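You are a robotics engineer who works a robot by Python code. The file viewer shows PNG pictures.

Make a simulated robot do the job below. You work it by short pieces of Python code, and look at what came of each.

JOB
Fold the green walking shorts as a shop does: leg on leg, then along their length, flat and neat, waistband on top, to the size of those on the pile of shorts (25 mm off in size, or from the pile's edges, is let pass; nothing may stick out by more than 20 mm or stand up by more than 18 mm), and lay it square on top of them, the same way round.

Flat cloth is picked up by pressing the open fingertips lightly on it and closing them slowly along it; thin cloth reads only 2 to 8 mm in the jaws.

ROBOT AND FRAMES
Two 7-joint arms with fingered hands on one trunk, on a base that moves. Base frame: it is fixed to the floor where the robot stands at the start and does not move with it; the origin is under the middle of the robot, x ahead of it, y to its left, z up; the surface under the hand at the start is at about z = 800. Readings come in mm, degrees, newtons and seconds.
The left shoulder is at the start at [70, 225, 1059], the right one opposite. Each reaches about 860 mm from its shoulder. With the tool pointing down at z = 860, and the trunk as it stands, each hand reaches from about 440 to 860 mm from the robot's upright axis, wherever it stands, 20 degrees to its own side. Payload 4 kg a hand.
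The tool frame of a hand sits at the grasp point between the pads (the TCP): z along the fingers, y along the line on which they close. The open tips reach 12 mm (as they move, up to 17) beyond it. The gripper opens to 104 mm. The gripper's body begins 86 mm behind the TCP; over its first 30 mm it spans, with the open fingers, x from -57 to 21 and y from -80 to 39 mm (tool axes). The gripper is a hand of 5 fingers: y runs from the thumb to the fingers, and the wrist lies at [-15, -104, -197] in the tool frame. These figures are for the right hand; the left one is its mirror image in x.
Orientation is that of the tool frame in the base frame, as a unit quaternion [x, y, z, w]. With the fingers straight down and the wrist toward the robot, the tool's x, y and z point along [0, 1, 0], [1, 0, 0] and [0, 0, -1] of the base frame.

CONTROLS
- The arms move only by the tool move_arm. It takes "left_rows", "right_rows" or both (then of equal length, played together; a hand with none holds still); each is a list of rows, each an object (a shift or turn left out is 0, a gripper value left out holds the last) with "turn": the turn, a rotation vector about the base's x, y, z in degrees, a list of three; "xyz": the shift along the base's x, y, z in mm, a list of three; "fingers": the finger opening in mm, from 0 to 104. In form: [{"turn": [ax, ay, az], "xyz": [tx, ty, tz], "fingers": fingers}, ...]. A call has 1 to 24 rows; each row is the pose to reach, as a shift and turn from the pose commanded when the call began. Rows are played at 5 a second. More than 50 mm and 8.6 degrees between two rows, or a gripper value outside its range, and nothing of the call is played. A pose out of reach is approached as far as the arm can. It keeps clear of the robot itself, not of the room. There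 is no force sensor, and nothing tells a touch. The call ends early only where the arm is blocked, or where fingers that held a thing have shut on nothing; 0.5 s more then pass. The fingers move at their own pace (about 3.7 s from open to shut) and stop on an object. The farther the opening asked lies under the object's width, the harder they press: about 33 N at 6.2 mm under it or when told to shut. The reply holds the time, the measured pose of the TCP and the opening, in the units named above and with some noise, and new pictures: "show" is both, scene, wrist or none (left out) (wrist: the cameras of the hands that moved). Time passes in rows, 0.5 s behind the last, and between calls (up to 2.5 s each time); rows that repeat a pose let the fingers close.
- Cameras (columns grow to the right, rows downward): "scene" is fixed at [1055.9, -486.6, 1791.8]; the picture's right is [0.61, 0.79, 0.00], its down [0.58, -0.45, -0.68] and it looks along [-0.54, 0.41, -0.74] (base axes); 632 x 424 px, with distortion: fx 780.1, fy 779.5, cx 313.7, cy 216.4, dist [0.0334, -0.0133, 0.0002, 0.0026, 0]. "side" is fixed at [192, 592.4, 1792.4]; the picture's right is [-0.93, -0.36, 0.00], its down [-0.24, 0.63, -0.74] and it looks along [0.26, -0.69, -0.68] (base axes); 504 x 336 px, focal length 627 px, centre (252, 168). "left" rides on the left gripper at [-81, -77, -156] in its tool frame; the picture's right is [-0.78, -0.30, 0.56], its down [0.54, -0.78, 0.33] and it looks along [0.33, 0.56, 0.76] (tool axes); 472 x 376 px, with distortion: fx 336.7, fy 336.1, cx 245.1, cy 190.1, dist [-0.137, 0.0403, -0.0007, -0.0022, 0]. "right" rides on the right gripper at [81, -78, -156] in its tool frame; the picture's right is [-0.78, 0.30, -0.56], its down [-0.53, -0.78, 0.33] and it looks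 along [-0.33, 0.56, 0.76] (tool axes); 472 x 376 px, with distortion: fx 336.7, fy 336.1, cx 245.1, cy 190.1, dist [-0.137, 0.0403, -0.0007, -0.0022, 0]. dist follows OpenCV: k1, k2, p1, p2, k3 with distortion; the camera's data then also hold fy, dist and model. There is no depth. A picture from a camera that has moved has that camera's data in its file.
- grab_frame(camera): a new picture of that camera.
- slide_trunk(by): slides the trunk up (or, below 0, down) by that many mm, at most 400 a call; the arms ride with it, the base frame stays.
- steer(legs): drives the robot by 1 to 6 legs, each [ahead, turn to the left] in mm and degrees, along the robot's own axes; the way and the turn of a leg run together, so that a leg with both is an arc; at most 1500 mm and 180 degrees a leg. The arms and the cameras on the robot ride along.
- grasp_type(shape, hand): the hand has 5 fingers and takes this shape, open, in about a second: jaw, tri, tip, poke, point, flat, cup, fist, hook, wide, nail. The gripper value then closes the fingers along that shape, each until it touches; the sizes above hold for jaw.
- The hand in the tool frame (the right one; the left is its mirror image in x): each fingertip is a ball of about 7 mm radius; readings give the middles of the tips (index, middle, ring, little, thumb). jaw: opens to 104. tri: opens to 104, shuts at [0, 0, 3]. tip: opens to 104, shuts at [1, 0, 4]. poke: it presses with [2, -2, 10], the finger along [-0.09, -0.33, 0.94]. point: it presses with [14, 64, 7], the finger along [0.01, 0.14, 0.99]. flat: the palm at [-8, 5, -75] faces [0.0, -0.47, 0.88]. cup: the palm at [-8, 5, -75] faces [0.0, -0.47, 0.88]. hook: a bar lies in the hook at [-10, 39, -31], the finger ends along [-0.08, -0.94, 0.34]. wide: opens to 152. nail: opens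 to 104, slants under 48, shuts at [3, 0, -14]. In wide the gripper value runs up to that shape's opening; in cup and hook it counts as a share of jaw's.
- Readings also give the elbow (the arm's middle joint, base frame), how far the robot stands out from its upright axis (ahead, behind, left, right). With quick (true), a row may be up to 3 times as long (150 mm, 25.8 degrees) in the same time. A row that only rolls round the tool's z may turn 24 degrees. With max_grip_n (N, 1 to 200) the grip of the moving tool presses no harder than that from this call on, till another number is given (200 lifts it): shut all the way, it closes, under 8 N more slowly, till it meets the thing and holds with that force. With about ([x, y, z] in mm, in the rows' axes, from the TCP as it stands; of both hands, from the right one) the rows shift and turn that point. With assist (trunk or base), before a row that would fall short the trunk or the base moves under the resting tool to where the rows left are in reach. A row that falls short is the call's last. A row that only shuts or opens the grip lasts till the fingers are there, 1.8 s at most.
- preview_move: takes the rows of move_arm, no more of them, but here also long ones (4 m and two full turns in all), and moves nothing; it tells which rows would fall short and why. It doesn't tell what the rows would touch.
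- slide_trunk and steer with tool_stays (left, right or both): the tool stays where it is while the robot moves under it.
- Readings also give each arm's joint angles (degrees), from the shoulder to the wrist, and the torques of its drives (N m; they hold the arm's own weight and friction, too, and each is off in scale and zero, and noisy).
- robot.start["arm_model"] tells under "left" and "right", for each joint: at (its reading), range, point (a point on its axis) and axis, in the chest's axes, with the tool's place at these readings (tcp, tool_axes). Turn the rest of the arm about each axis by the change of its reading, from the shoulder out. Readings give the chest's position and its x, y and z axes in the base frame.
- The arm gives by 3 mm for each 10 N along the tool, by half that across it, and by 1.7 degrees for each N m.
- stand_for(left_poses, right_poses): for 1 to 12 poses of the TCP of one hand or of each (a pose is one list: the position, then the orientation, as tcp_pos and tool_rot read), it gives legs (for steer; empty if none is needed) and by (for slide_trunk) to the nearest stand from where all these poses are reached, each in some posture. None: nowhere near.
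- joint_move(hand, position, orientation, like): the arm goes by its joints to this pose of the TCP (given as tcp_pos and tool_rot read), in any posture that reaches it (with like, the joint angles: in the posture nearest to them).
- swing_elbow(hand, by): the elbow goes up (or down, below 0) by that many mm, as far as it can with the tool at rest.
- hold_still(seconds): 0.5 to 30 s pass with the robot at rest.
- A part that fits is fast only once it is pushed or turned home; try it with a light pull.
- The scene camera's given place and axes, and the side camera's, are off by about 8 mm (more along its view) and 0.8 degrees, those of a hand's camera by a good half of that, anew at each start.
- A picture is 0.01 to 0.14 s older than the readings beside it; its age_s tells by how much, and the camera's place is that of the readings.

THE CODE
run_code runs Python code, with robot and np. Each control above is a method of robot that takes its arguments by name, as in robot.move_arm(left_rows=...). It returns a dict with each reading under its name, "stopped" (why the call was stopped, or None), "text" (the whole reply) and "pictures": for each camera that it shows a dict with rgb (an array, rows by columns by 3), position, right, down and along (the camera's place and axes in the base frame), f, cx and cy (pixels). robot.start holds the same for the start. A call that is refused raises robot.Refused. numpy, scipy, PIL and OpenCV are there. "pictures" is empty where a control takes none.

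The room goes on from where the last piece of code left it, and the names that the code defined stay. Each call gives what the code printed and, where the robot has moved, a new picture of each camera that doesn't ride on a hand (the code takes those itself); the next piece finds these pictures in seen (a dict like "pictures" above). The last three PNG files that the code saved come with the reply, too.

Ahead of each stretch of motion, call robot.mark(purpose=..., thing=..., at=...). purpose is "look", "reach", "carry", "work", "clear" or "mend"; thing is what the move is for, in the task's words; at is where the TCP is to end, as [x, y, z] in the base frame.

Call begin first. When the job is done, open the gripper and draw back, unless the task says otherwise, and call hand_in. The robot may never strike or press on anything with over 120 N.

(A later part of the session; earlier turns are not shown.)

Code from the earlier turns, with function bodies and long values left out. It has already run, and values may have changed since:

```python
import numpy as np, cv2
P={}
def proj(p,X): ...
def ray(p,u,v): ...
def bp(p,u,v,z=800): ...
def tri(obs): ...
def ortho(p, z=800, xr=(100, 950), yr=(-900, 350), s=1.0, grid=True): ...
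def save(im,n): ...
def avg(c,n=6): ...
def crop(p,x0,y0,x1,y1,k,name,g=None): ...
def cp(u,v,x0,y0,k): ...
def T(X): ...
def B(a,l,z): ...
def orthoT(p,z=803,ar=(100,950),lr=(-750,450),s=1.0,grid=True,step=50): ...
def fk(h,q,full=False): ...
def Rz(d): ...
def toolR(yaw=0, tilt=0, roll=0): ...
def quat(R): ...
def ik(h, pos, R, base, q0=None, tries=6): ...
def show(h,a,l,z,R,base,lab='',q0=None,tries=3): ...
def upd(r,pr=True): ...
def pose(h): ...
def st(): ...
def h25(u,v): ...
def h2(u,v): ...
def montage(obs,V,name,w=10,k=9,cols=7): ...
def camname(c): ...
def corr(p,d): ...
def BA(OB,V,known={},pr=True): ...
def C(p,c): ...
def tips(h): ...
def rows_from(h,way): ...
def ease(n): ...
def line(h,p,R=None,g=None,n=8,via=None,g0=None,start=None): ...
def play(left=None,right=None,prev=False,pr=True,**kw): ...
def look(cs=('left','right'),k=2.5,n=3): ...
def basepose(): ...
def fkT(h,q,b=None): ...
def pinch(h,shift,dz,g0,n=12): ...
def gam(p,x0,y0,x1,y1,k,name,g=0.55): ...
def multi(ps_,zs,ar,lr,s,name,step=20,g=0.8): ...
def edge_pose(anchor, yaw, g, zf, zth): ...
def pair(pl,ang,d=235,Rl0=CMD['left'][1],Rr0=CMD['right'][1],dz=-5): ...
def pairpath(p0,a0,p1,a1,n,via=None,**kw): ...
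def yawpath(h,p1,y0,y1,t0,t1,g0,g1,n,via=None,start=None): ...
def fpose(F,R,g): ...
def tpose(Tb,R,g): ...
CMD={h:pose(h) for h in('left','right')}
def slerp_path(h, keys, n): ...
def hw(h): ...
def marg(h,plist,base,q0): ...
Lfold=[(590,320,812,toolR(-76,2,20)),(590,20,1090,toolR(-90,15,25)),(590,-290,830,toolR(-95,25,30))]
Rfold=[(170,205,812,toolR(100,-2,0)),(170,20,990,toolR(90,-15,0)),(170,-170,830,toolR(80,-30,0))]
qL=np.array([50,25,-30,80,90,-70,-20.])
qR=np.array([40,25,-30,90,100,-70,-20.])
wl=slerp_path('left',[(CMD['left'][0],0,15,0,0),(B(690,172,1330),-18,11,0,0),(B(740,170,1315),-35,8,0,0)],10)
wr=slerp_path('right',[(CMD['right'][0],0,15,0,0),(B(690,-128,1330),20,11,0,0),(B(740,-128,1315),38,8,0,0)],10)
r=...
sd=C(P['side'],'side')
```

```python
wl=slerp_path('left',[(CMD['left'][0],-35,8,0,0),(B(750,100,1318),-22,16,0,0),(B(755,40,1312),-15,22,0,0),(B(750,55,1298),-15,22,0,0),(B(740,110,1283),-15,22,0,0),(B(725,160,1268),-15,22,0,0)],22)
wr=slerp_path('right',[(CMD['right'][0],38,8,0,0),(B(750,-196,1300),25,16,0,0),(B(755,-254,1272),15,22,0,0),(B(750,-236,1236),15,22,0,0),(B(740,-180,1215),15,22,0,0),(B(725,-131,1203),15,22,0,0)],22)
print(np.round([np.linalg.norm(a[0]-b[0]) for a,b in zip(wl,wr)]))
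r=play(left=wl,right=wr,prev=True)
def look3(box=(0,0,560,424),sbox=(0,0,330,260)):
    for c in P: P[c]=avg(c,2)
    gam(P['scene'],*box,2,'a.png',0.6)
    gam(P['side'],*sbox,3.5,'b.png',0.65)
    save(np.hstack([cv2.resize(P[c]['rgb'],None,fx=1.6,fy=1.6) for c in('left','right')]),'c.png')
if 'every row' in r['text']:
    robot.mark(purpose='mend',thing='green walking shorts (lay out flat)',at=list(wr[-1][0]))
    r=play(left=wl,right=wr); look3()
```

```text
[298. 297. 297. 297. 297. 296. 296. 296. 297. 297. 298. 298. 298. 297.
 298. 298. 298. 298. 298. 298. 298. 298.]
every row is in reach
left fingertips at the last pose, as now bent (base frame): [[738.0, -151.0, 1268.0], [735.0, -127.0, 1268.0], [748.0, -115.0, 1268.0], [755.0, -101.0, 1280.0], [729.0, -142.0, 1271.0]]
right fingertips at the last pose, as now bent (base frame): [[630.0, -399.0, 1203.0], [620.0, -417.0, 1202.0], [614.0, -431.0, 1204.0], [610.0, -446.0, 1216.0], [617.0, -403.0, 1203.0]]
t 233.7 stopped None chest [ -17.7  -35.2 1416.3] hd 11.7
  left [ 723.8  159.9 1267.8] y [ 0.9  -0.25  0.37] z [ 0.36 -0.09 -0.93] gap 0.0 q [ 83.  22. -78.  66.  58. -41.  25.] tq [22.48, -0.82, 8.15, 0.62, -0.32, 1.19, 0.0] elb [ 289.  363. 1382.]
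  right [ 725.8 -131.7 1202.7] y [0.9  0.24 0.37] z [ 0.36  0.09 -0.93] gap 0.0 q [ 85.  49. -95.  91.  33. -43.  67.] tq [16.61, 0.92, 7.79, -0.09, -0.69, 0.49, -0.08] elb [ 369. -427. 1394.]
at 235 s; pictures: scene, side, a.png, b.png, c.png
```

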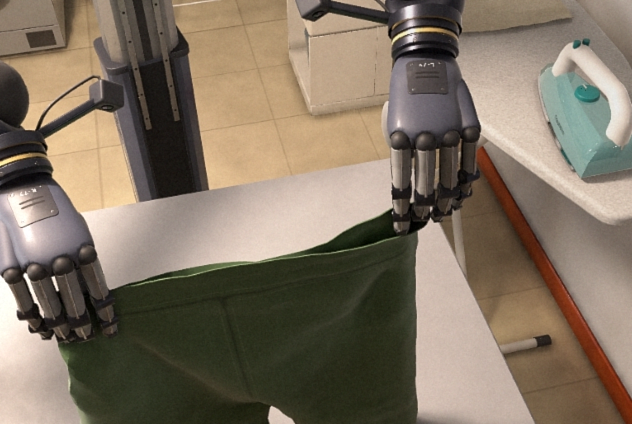

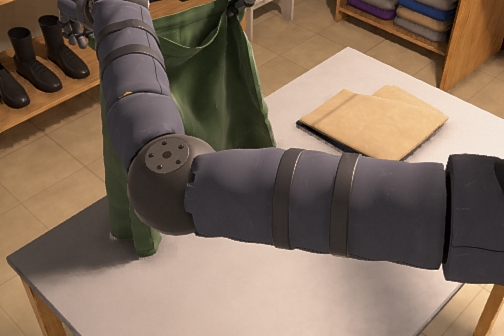

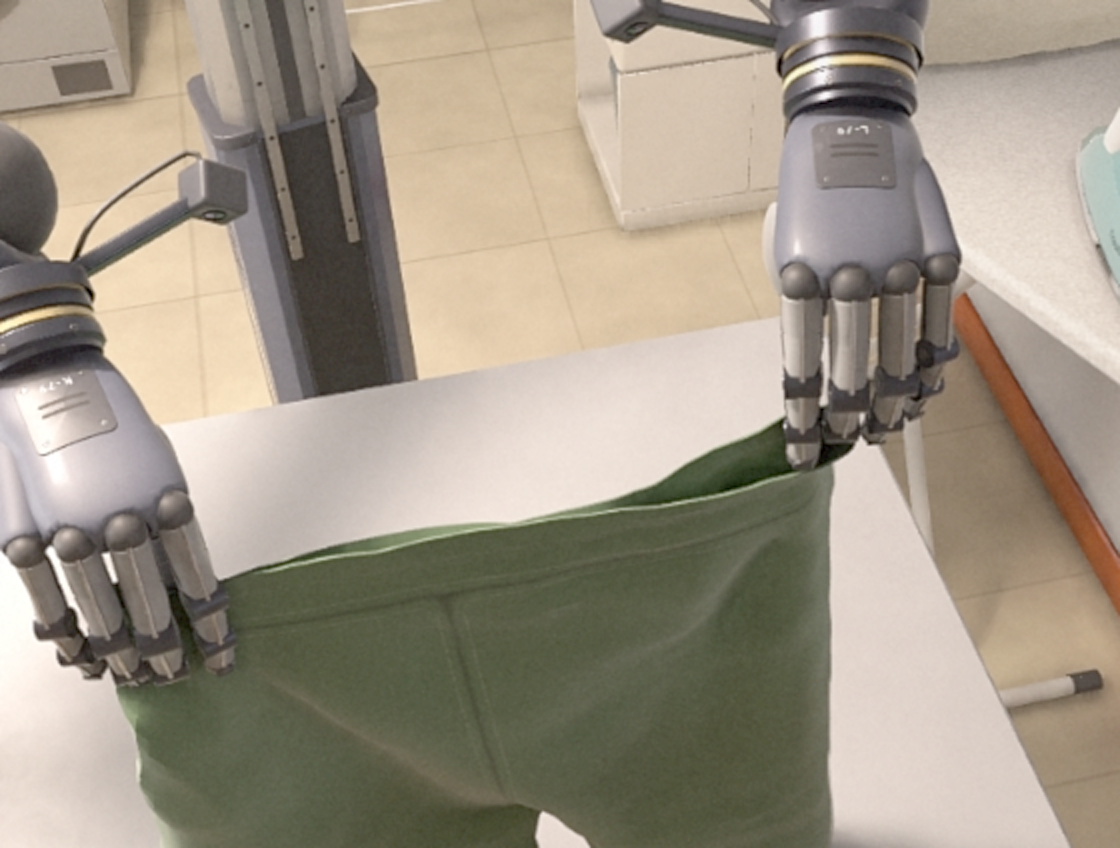

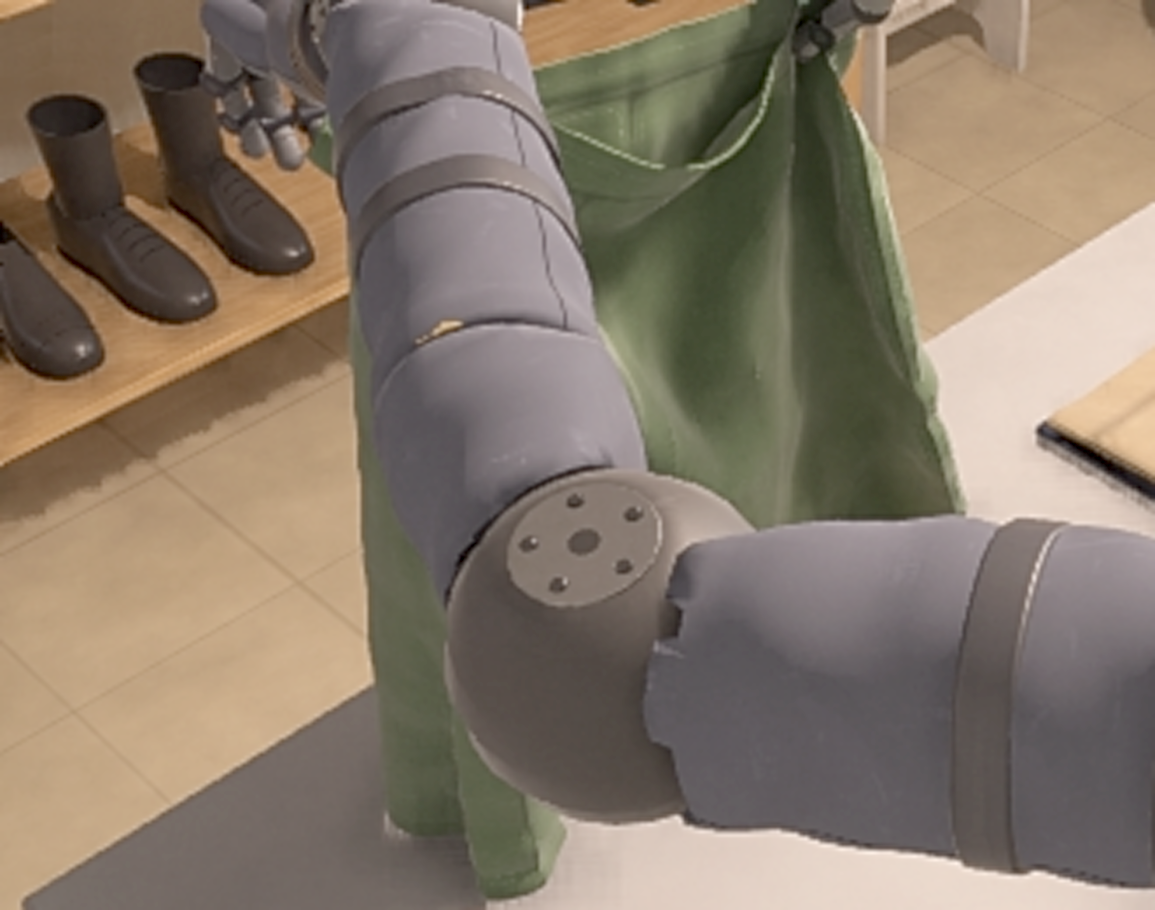

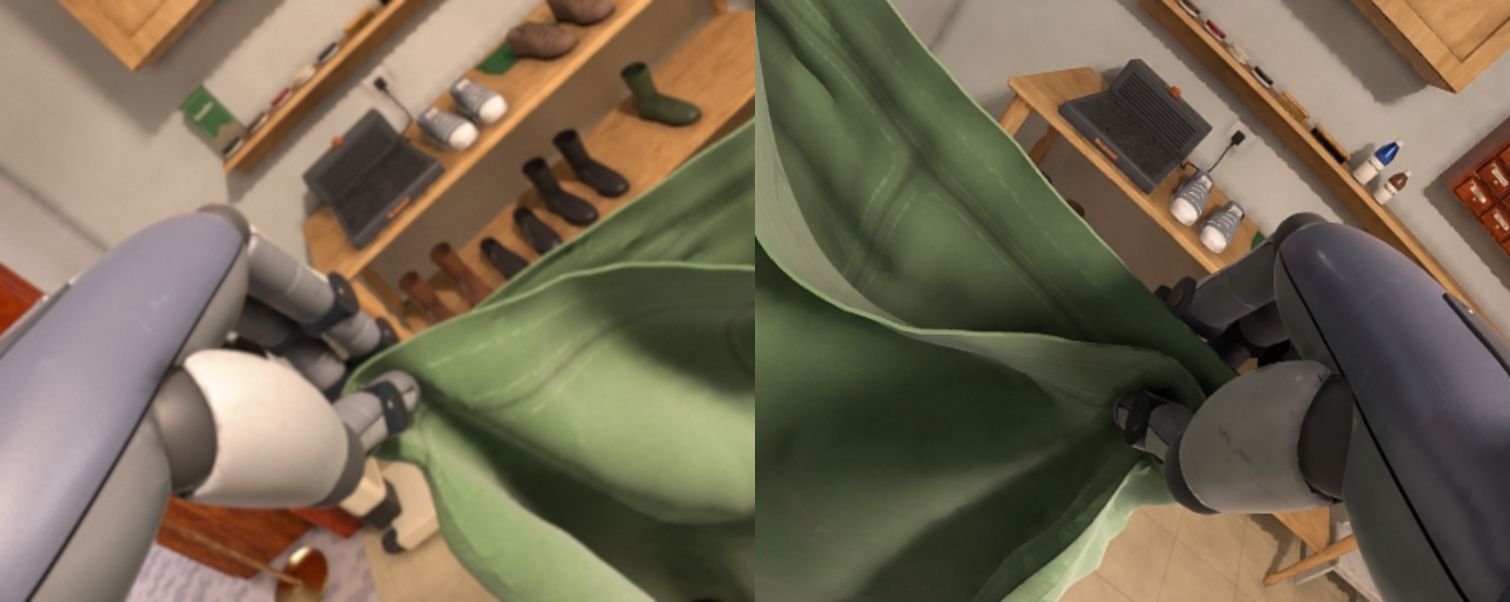

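```python
wl=slerp_path('left',[(CMD['left'][0],-15,22,0,0),(B(680,130,1195),-15,24,0,0),(B(585,130,1090),-15,27,0,0),(B(470,152,990),-18,30,0,0)],18)
wr=slerp_path('right',[(CMD['right'][0],15,22,0,0),(B(680,-165,1165),15,24,0,0),(B(585,-168,1085),15,27,0,0),(B(470,-146,990),18,30,0,0)],18)
r=play(left=wl,right=wr,prev=True)
if 'every row' in r['text']:
    robot.mark(purpose='mend',thing='green walking shorts (lay out flat)',at=list(wr[-1][0]))
    r=play(left=wl,right=wr); look3(sbox=(0,60,400,336))
```

```text
every row is in reach
left fingertips at the last pose, as now bent (base frame): [[500.0, -58.0, 992.0], [497.0, -35.0, 990.0], [512.0, -24.0, 990.0], [517.0, -9.0, 1002.0], [490.0, -49.0, 994.0]]
right fingertips at the last pose, as now bent (base frame): [[389.0, -313.0, 991.0], [380.0, -331.0, 990.0], [375.0, -345.0, 991.0], [369.0, -360.0, 1002.0], [377.0, -318.0, 990.0]]
t 239.7 stopped None chest [ -18.4  -35.5 1416.3] hd 11.7
  left [468.3 151.5 990.6] y [ 0.82 -0.27  0.5 ] z [ 0.47 -0.15 -0.87] gap 0.0 q [ 24.  43. -65. 105. -22. -28.  70.] tq [11.29, 4.3, 6.24, 5.04, -0.57, 0.25, -0.01] elb [  73.  427. 1188.]
  right [ 469.8 -146.1  989.8] y [0.82 0.27 0.5 ] z [ 0.48  0.15 -0.87] gap 0.0 q [ 40.  58. -98. 117. -40. -62. 110.] tq [8.38, 6.74, 4.39, 4.04, -0.97, -0.55, -0.06] elb [ 267. -483. 1268.]
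at 240 s; pictures: scene, side, a.png, b.png, c.png
```

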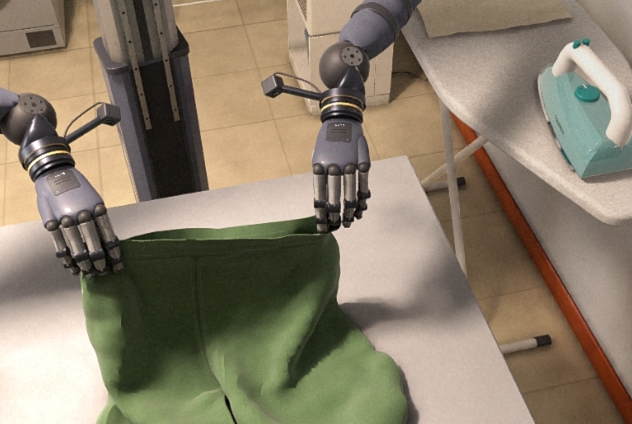

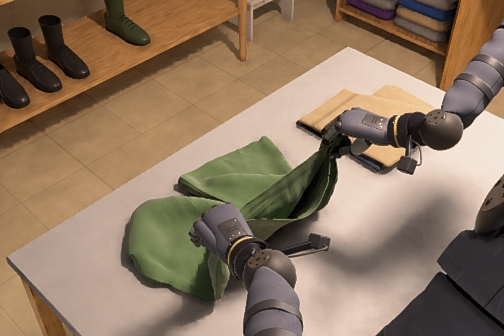

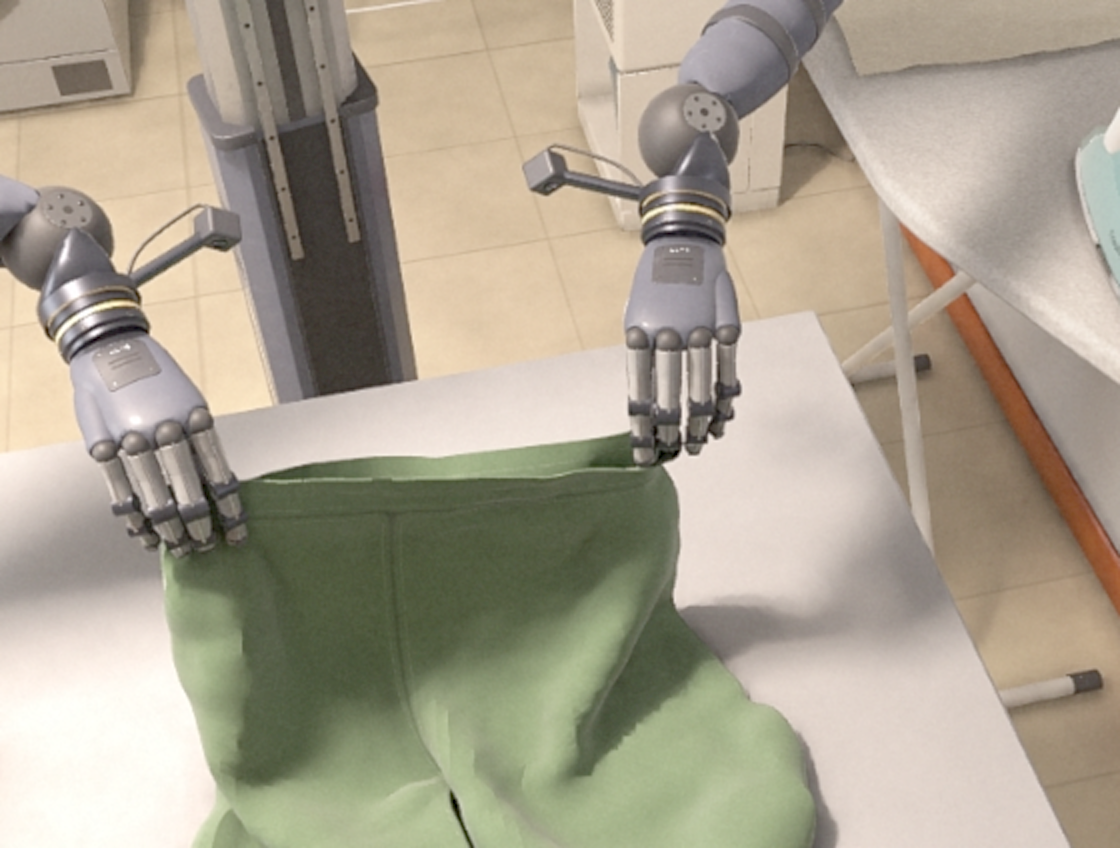

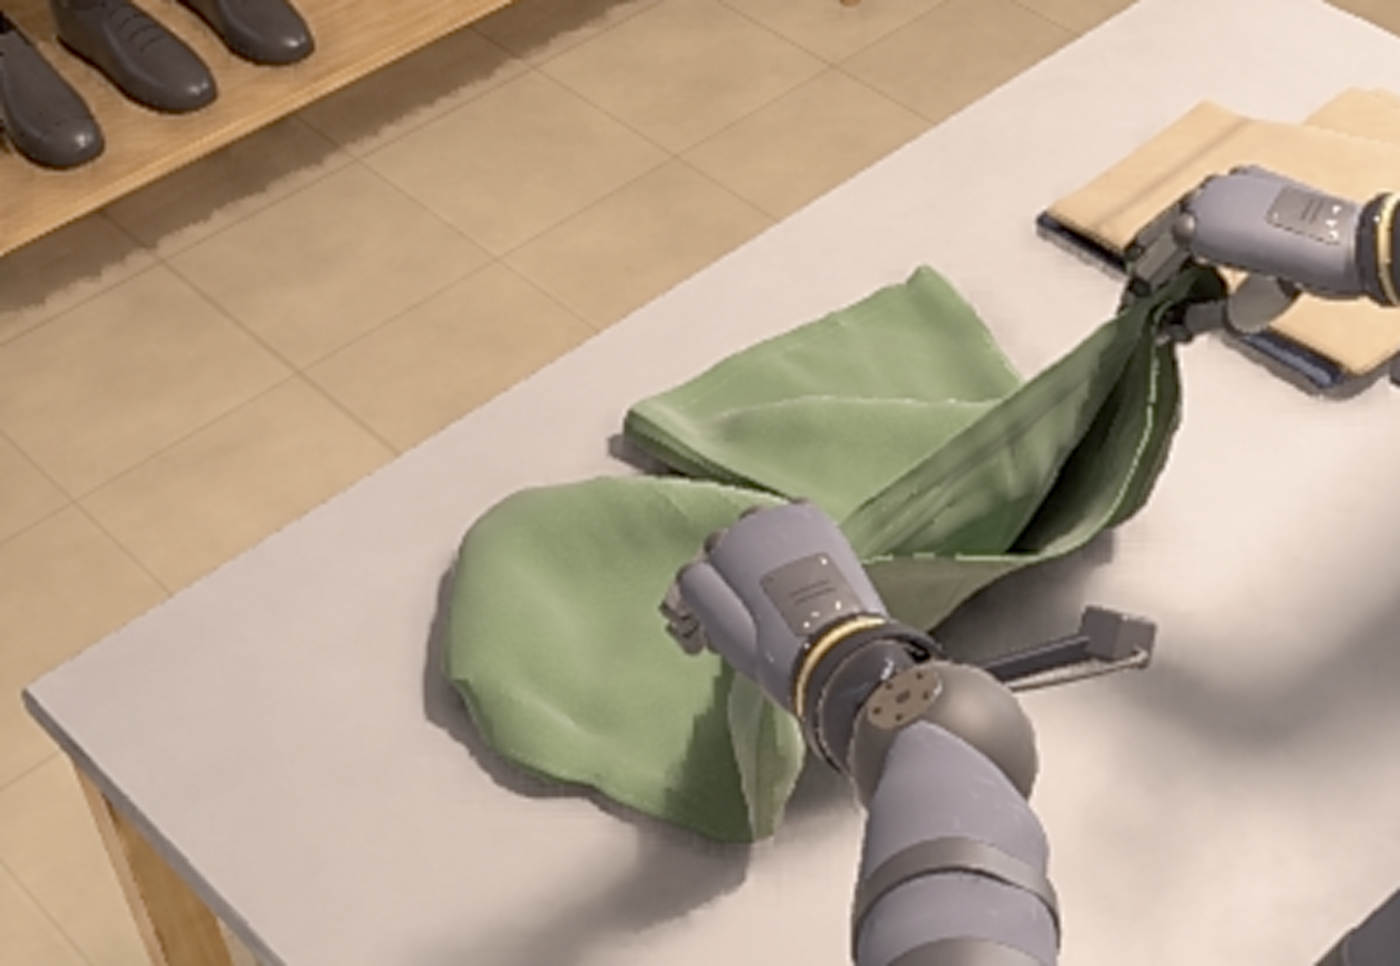

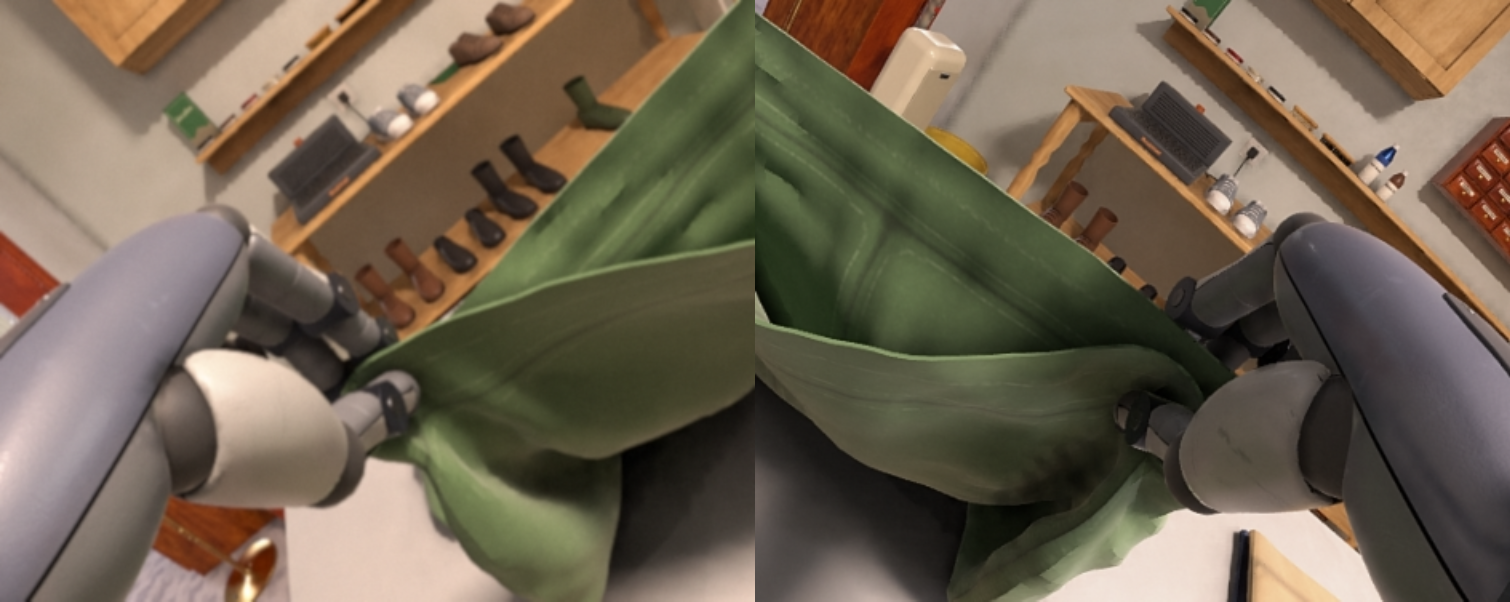

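```python
sd=C(P['side'],'side'); sc=C(P['scene'],'scene')
save(np.hstack([orthoT(sd,808,(300,880),(-400,400),1.0),orthoT(sc,808,(300,880),(-400,400),1.0)]),'a.png')
Lf=[(590,320,812,toolR(-76,2,20)),(590,20,1090,toolR(-90,15,25)),(590,-290,830,toolR(-90,35,30))]
Rf=[(200,210,812,toolR(95,-2,0)),(200,20,990,toolR(90,-15,0)),(200,-185,830,toolR(80,-30,0))]
for b in ((-128,-32,-15,1200),(-120,25,-20,1200),(-110,50,-22,1200),(-90,30,-15,1200),(-100,60,-25,1150),(-130,50,-25,1150)):
    e1,m1,el1=marg('left',Lf,b,qL); e2,m2,el2=marg('right',Rf,b,qR)
    print(b,'L %.0f %.0f  R %.0f %.0f'%(e1,m1,e2,m2),np.round(el1[0]),np.round(el2[0]))
    b2=(*b[:3],1400)
    show('left',180,184,835,toolR(-30,30,0),b2,'   end',np.array([10,43,-65,105,-22,-28,70.]),1)
    show('right',180,-114,835,toolR(30,30,0),b2,'   end',np.array([20,58,-98,117,-40,-62,110.]),1)
```

```text
(-128, -32, -15, 1200) L 0 12  R 0 0 [ 208.  357. 1029.] [ 137. -184. 1008.]
   end left (180, 184, 835) err 0.0 margin 28 [ -9.  61. -79.  94. -93. -59. 144.] elbow [  46.  443. 1224.]
   end right (180, -114, 835) err 0.0 margin 51 [  8.  34. -79.  93. -80. -25. 108.] elbow [-121. -441. 1119.]
(-120, 25, -20, 1200) L 0 6  R 0 6 [ 201.  420. 1014.] [ 126. -180.  994.]
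   end left (180, 184, 835) err 0.0 margin 37 [-14.  55. -75.  97. -89. -62. 135.] elbow [  70.  473. 1202.]
   end right (180, -114, 835) err 0.0 margin 49 [ 11.  39. -80.  92. -92. -20. 123.] elbow [-143. -409. 1136.]
(-110, 50, -22, 1200) L 0 12  R 0 9 [ 203.  450. 1013.] [ 125. -180.  990.]
   end left (180, 184, 835) err 0.0 margin 41 [-16.  52. -75.  98. -88. -64. 131.] elbow [  82.  484. 1190.]
   end right (180, -114, 835) err 0.0 margin 42 [ 18.  41. -89.  92. -95. -23. 130.] elbow [-129. -404. 1153.]
(-90, 30, -15, 1200) L 0 11  R 0 13 [ 202.  444. 1011.] [ 164. -189.  978.]
   end left (180, 184, 835) err 0.0 margin 40 [-13.  54. -78.  98. -91. -60. 132.] elbow [  61.  486. 1193.]
   end right (180, -114, 835) err 0.0 margin 47 [  7.  44. -81.  96. -94. -28. 125.] elbow [-105. -423. 1152.]
(-100, 60, -25, 1150) L 0 29  R 0 7 [208. 478. 983.] [ 148. -185.  974.]
   end left (180, 184, 835) err 0.0 margin 41 [-19.  51. -74.  98. -88. -68. 131.] elbow [ 101.  483. 1186.]
   end right (180, -114, 835) err 0.0 margin 38 [ 22.  41. -92.  92. -98. -23. 134.] elbow [-132. -397. 1157.]
(-130, 50, -25, 1150) L 0 24  R 0 4 [203. 449. 981.] [ 125. -179.  987.]
   end left (180, 184, 835) err 0.0 margin 39 [-17.  53. -73.  98. -86. -65. 133.] elbow [  85.  478. 1195.]
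   end right (180, -114, 835) err 0.0 margin 40 [ 22.  38. -90.  89. -96. -20. 132.] elbow [-147. -395. 1147.]
at 240 s; pictures: a.png
```

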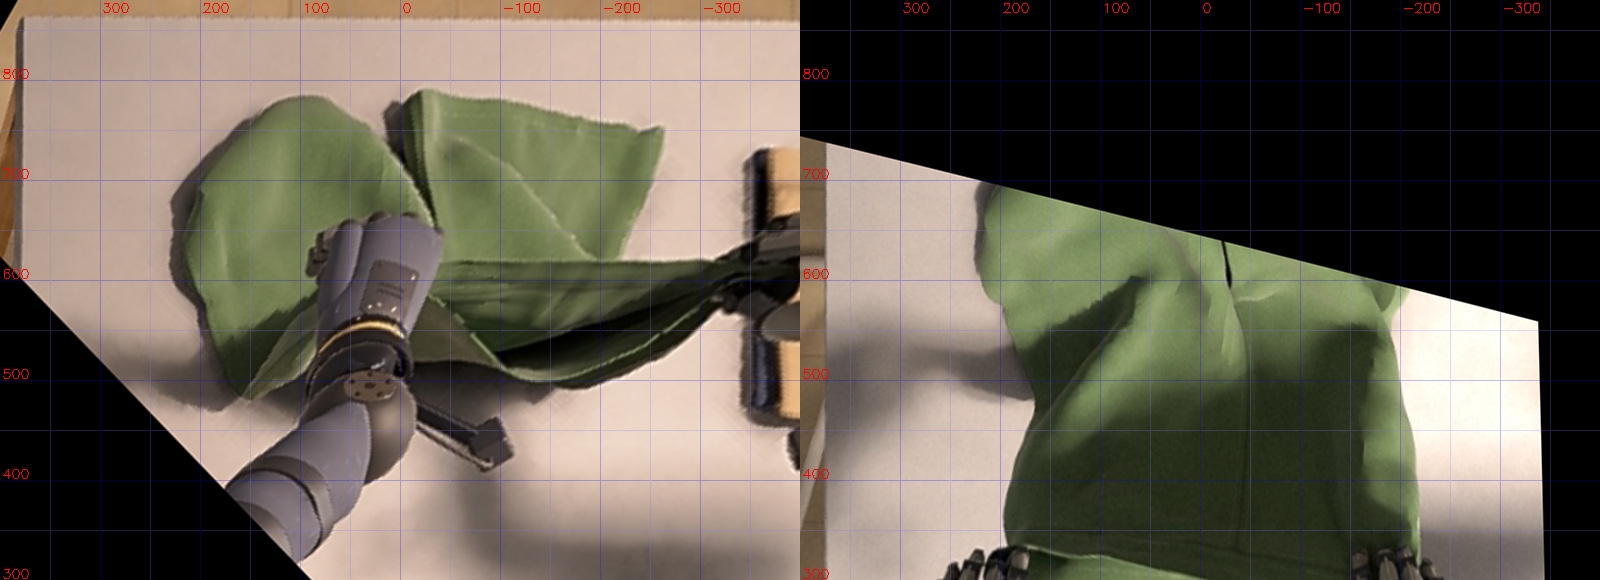

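```python
robot.mark(purpose='mend',thing='green walking shorts (lay out flat)',at=list(CMD['right'][0]))
r=robot.steer(legs=[[0,-50],[-122,18]],tool_stays='both'); upd(r,True); print(r['stopped'])
CMD={h:pose(h) for h in('left','right')}
print(np.linalg.norm(CMD['left'][0]-CMD['right'][0]))
```

```text
t 250.9 stopped None chest [-123.8   24.4 1416.5] hd -20.4
  left [468.3 151.2 990.7] y [ 0.82 -0.27  0.5 ] z [ 0.47 -0.15 -0.87] gap 0.0 q [  2.  59. -42. 108. -34. -39.  96.] tq [7.06, 10.49, 6.7, 3.6, -0.79, -0.14, 0.05] elb [ 138.  461. 1236.]
  right [ 470.3 -146.2  989.2] y [0.82 0.27 0.5 ] z [ 0.47  0.15 -0.87] gap 0.0 q [ 57.  20. -97.  75. -25. -22.  97.] tq [16.57, -0.23, 6.33, 2.32, -0.46, -0.31, -0.07] elb [  77. -394. 1243.]
None
297.34994535059195
at 251 s; pictures: scene, side
```

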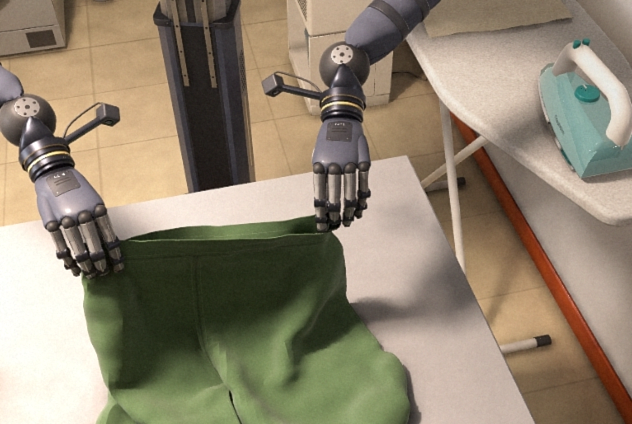

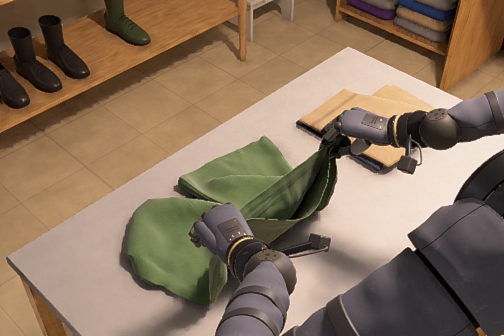

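```python
old=P['scene']; new=avg('scene',3)
def z(p): return cv2.resize(p['rgb'][0:380,380:632],None,fx=2.6,fy=2.6,interpolation=cv2.INTER_CUBIC)
d=np.abs(z(old).astype(int)-z(new).astype(int)).astype(np.uint8)
save(np.hstack([z(old),z(new)]),'a.png'); save(np.clip(d.astype(int)*3,0,255).astype(np.uint8),'b.png')
print(r['text'])
```

```text
clock: 250.9
left_tcp_pos: [490.1, -43.8, 990.7]
left_tool_rot: [0.879, 0.401, 0.108, 0.234]
left_finger_gap: 0.0
left_shape: jaw
left_fingertips: [[-4.5, 14.6, 5.7], [9.7, -1.3, 0.5], [27.6, 2.3, 0.8], [42.1, 2.5, -12.0], [-4.8, 4.4, -1.9]]
left_joint angles: [2.5, 58.9, -42.3, 107.5, -34.0, -38.6, 95.6]
left_joint torques: [7.06, 10.49, 6.7, 3.6, -0.79, -0.14, 0.05]
left_elbow: [307.0, 371.0, 1236.0]
right_tcp_pos: [375.8, -318.3, 989.2]
right_tool_rot: [0.71, 0.655, 0.173, 0.191]
right_finger_gap: 0.0
right_shape: jaw
right_fingertips: [[6.8, 11.8, 4.9], [-11.2, 3.8, 3.2], [-27.5, 1.6, -0.4], [-42.2, 3.9, -12.3], [0.8, 1.1, 0.2]]
right_joint angles: [57.2, 20.5, -97.0, 75.4, -24.8, -22.3, 97.1]
right_joint torques: [16.57, -0.23, 6.33, 2.32, -0.46, -0.31, -0.07]
right_elbow: [-83.0, -393.0, 1243.0]
trunk travel left (down, up): [-912.0, 28.0]
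robot x, y, heading: [-106.2, 71.3, -43.2]
stands out: [660.0, 270.0, 580.0, 390.0]
chest position: [-104.4, 70.8, 1416.5]
chest axes: [[0.7264, -0.6872, -0.0004], [0.6872, 0.7264, -0.0001], [0.0004, -0.0001, 1.0]]
at 251 s; pictures: a.png, b.png
```

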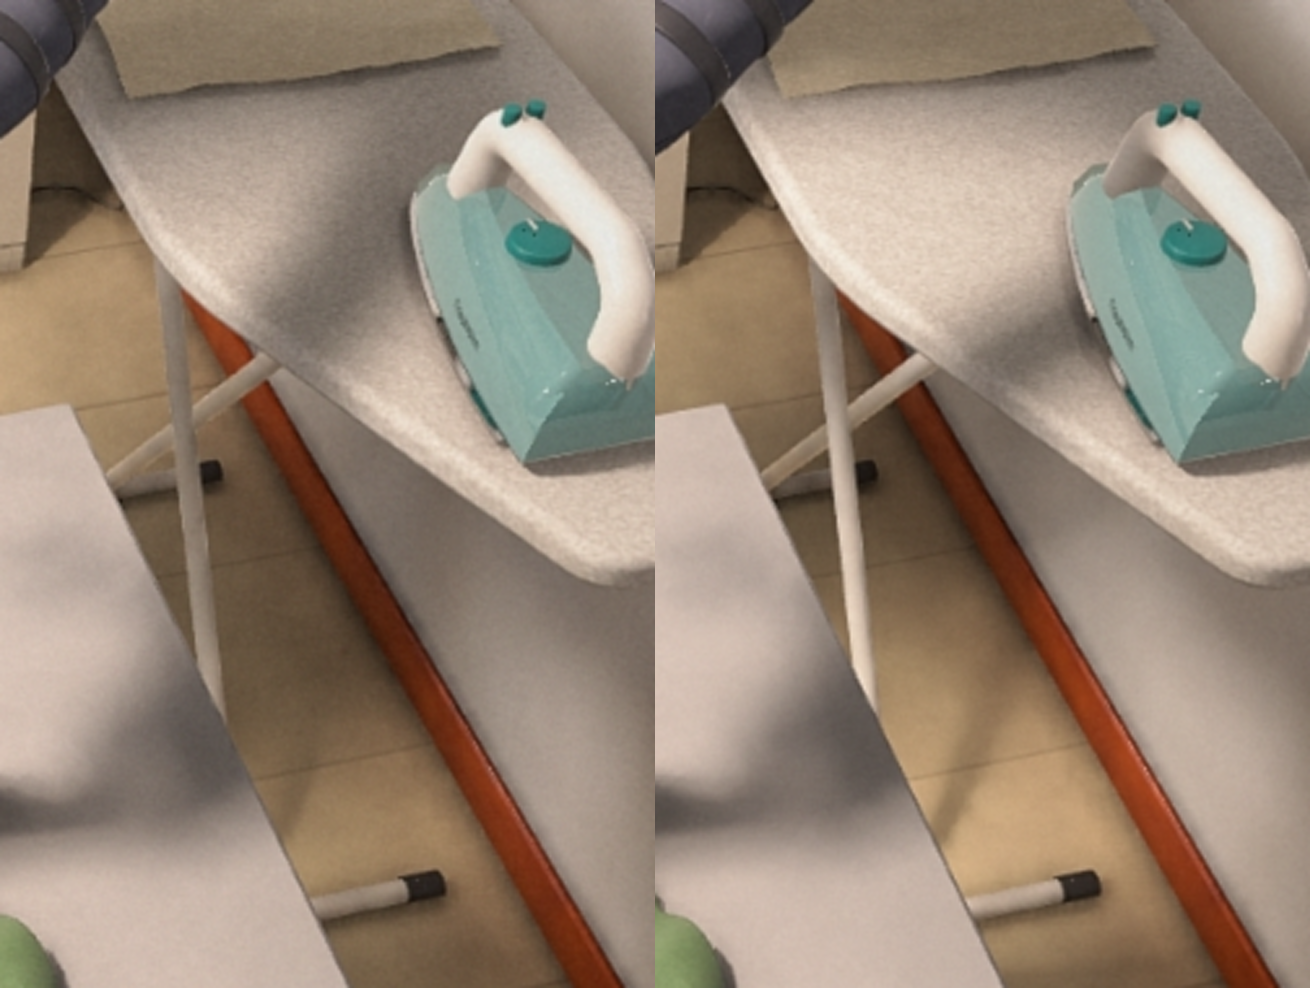

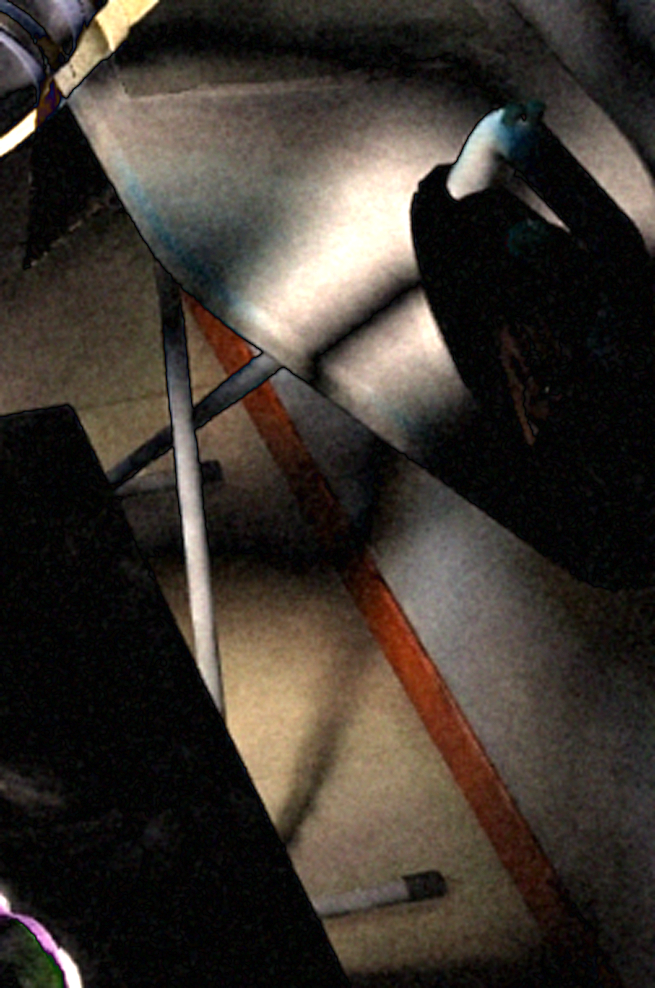

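```python
wl=slerp_path('left',[(CMD['left'][0],-18,30,0,0),(B(325,168,935),-24,32,0,0),(B(190,182,885),-28,34,0,0)],16)
wr=slerp_path('right',[(CMD['right'][0],18,30,0,0),(B(325,-130,935),24,32,0,0),(B(190,-116,885),28,34,0,0)],16)
r=play(left=wl,right=wr,prev=True)
if 'every row' in r['text']:
    robot.mark(purpose='mend',thing='green walking shorts (lay out flat)',at=list(wr[-1][0]))
    r=play(left=wl,right=wr); look3(sbox=(60,100,460,336))
```

```text
every row is in reach
left fingertips at the last pose, as now bent (base frame): [[253.0, 78.0, 888.0], [254.0, 100.0, 884.0], [270.0, 109.0, 885.0], [277.0, 123.0, 897.0], [244.0, 88.0, 889.0]]
right fingertips at the last pose, as now bent (base frame): [[141.0, -173.0, 888.0], [136.0, -193.0, 886.0], [133.0, -208.0, 886.0], [129.0, -223.0, 897.0], [130.0, -180.0, 886.0]]
t 255.0 stopped None chest [-124.7   24.4 1416.4] hd -20.4
  left [189.  182.3 885.8] y [ 0.73 -0.39  0.56] z [ 0.5  -0.26 -0.83] gap 0.0 q [-33.  53. -50. 102. -99. -55. 135.] tq [-1.65, 6.66, 1.71, 4.05, -0.56, -0.8, 0.02] elb [  10.  484. 1231.]
  right [ 189.3 -115.8  885.3] y [0.73 0.39 0.56] z [ 0.49  0.26 -0.83] gap 0.0 q [ 20.  41. -90.  97. -86. -29. 122.] tq [6.44, 3.3, 2.43, 5.4, -0.61, -0.65, -0.02] elb [-124. -430. 1169.]
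at 255 s; pictures: scene, side, a.png, b.png, c.png
```

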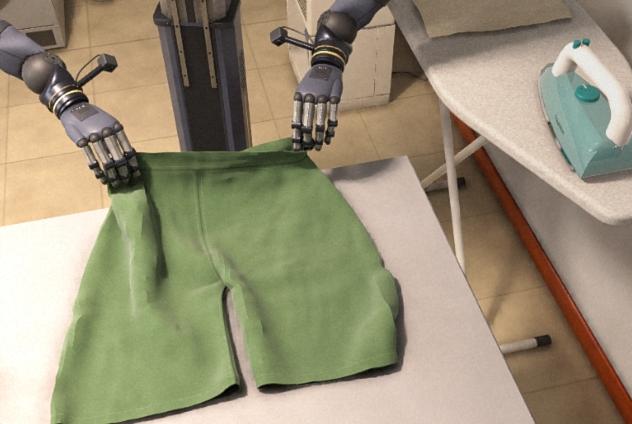

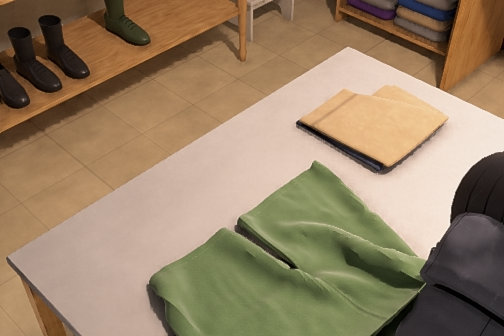

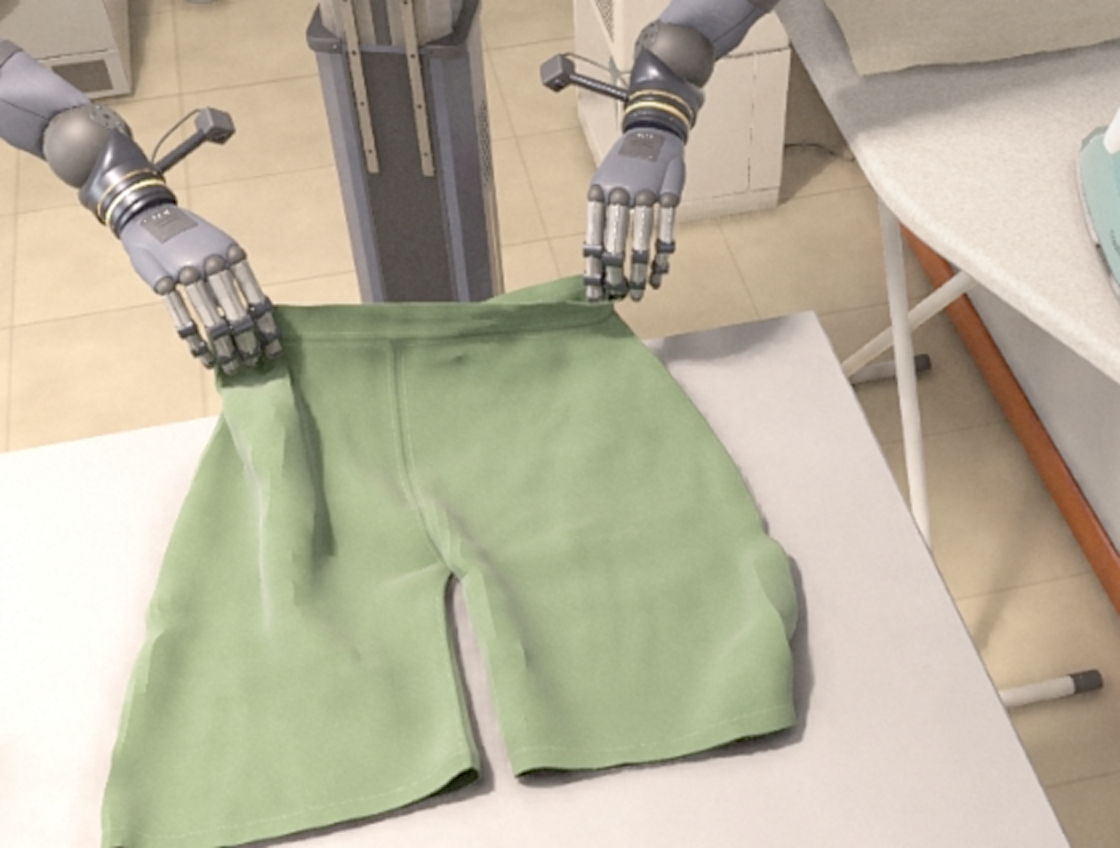

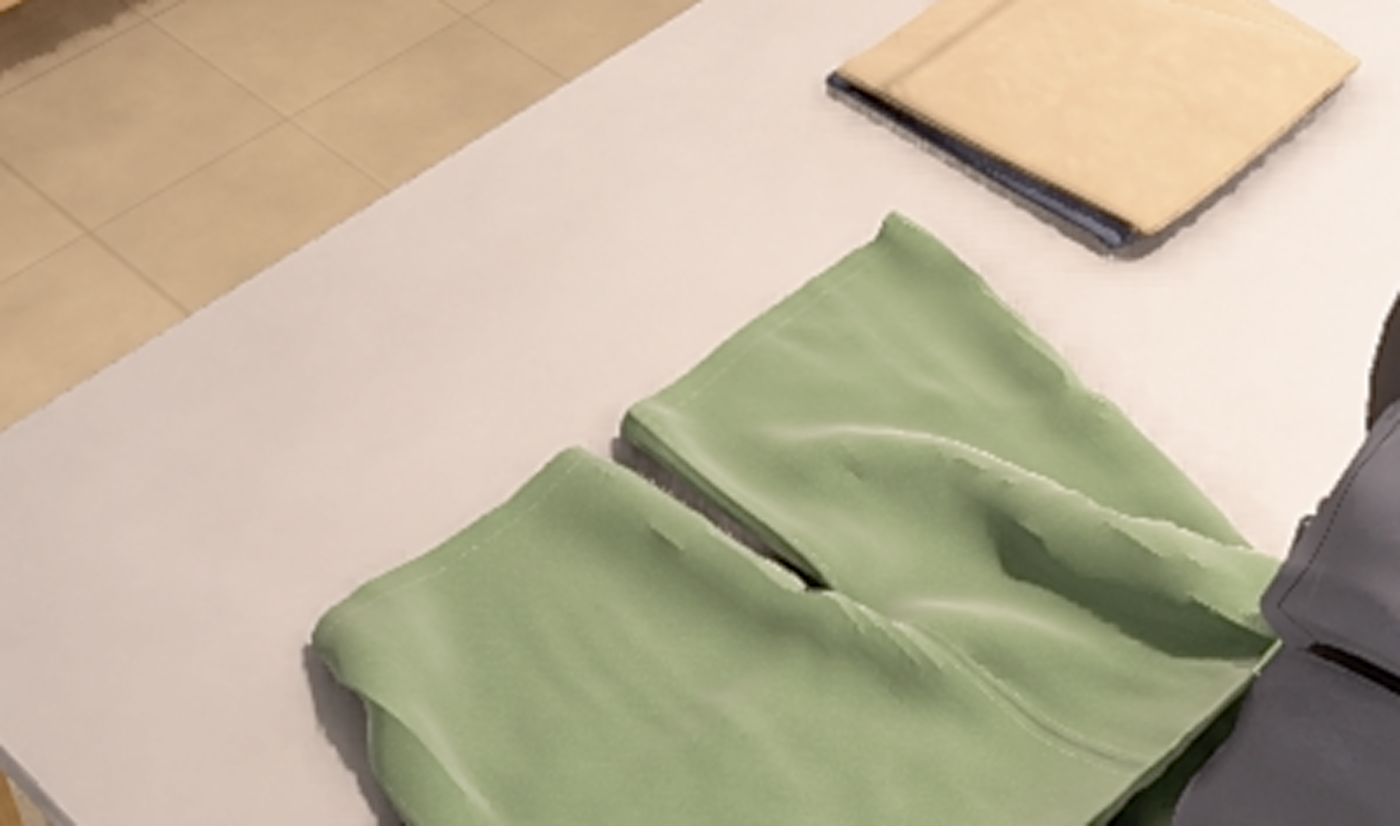

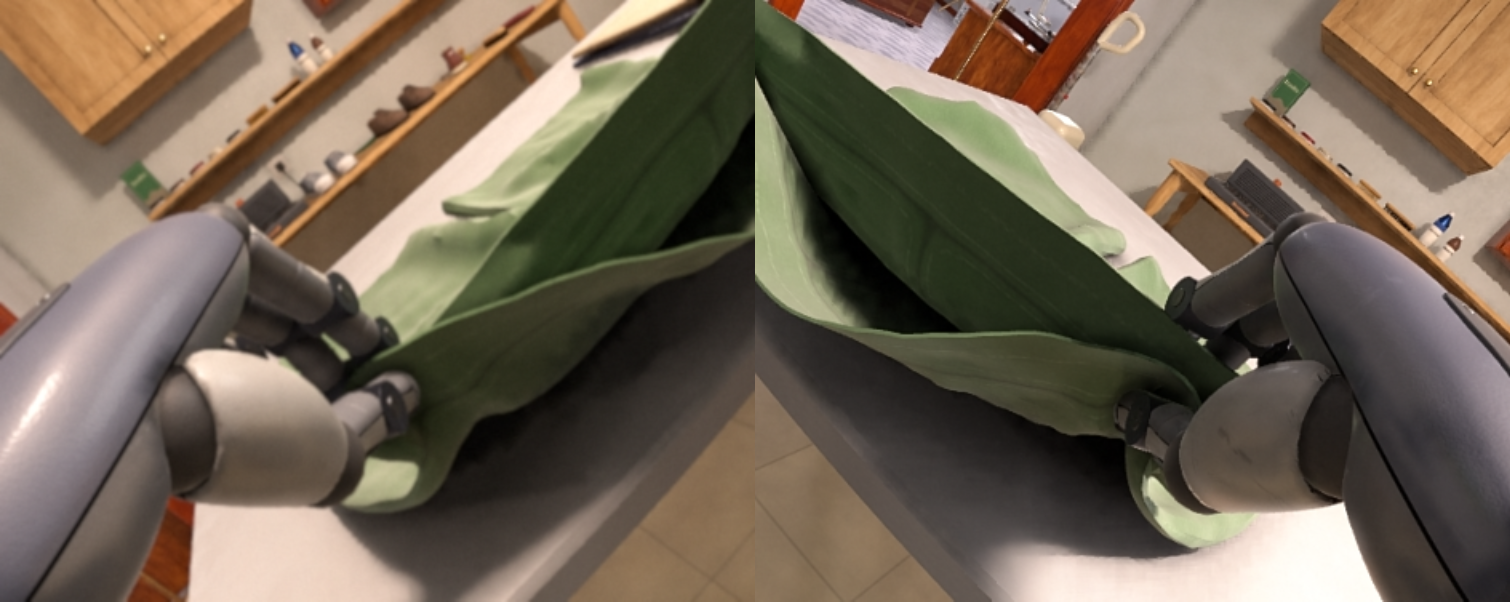

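```python
sd=C(P['side'],'side'); sc=C(P['scene'],'scene')
save(orthoT(sc,806,(80,720),(-400,400),1.6),'a.png')
save(orthoT(sd,806,(80,720),(-400,400),1.6),'b.png')
```

```text
at 255 s; pictures: a.png, b.png
```

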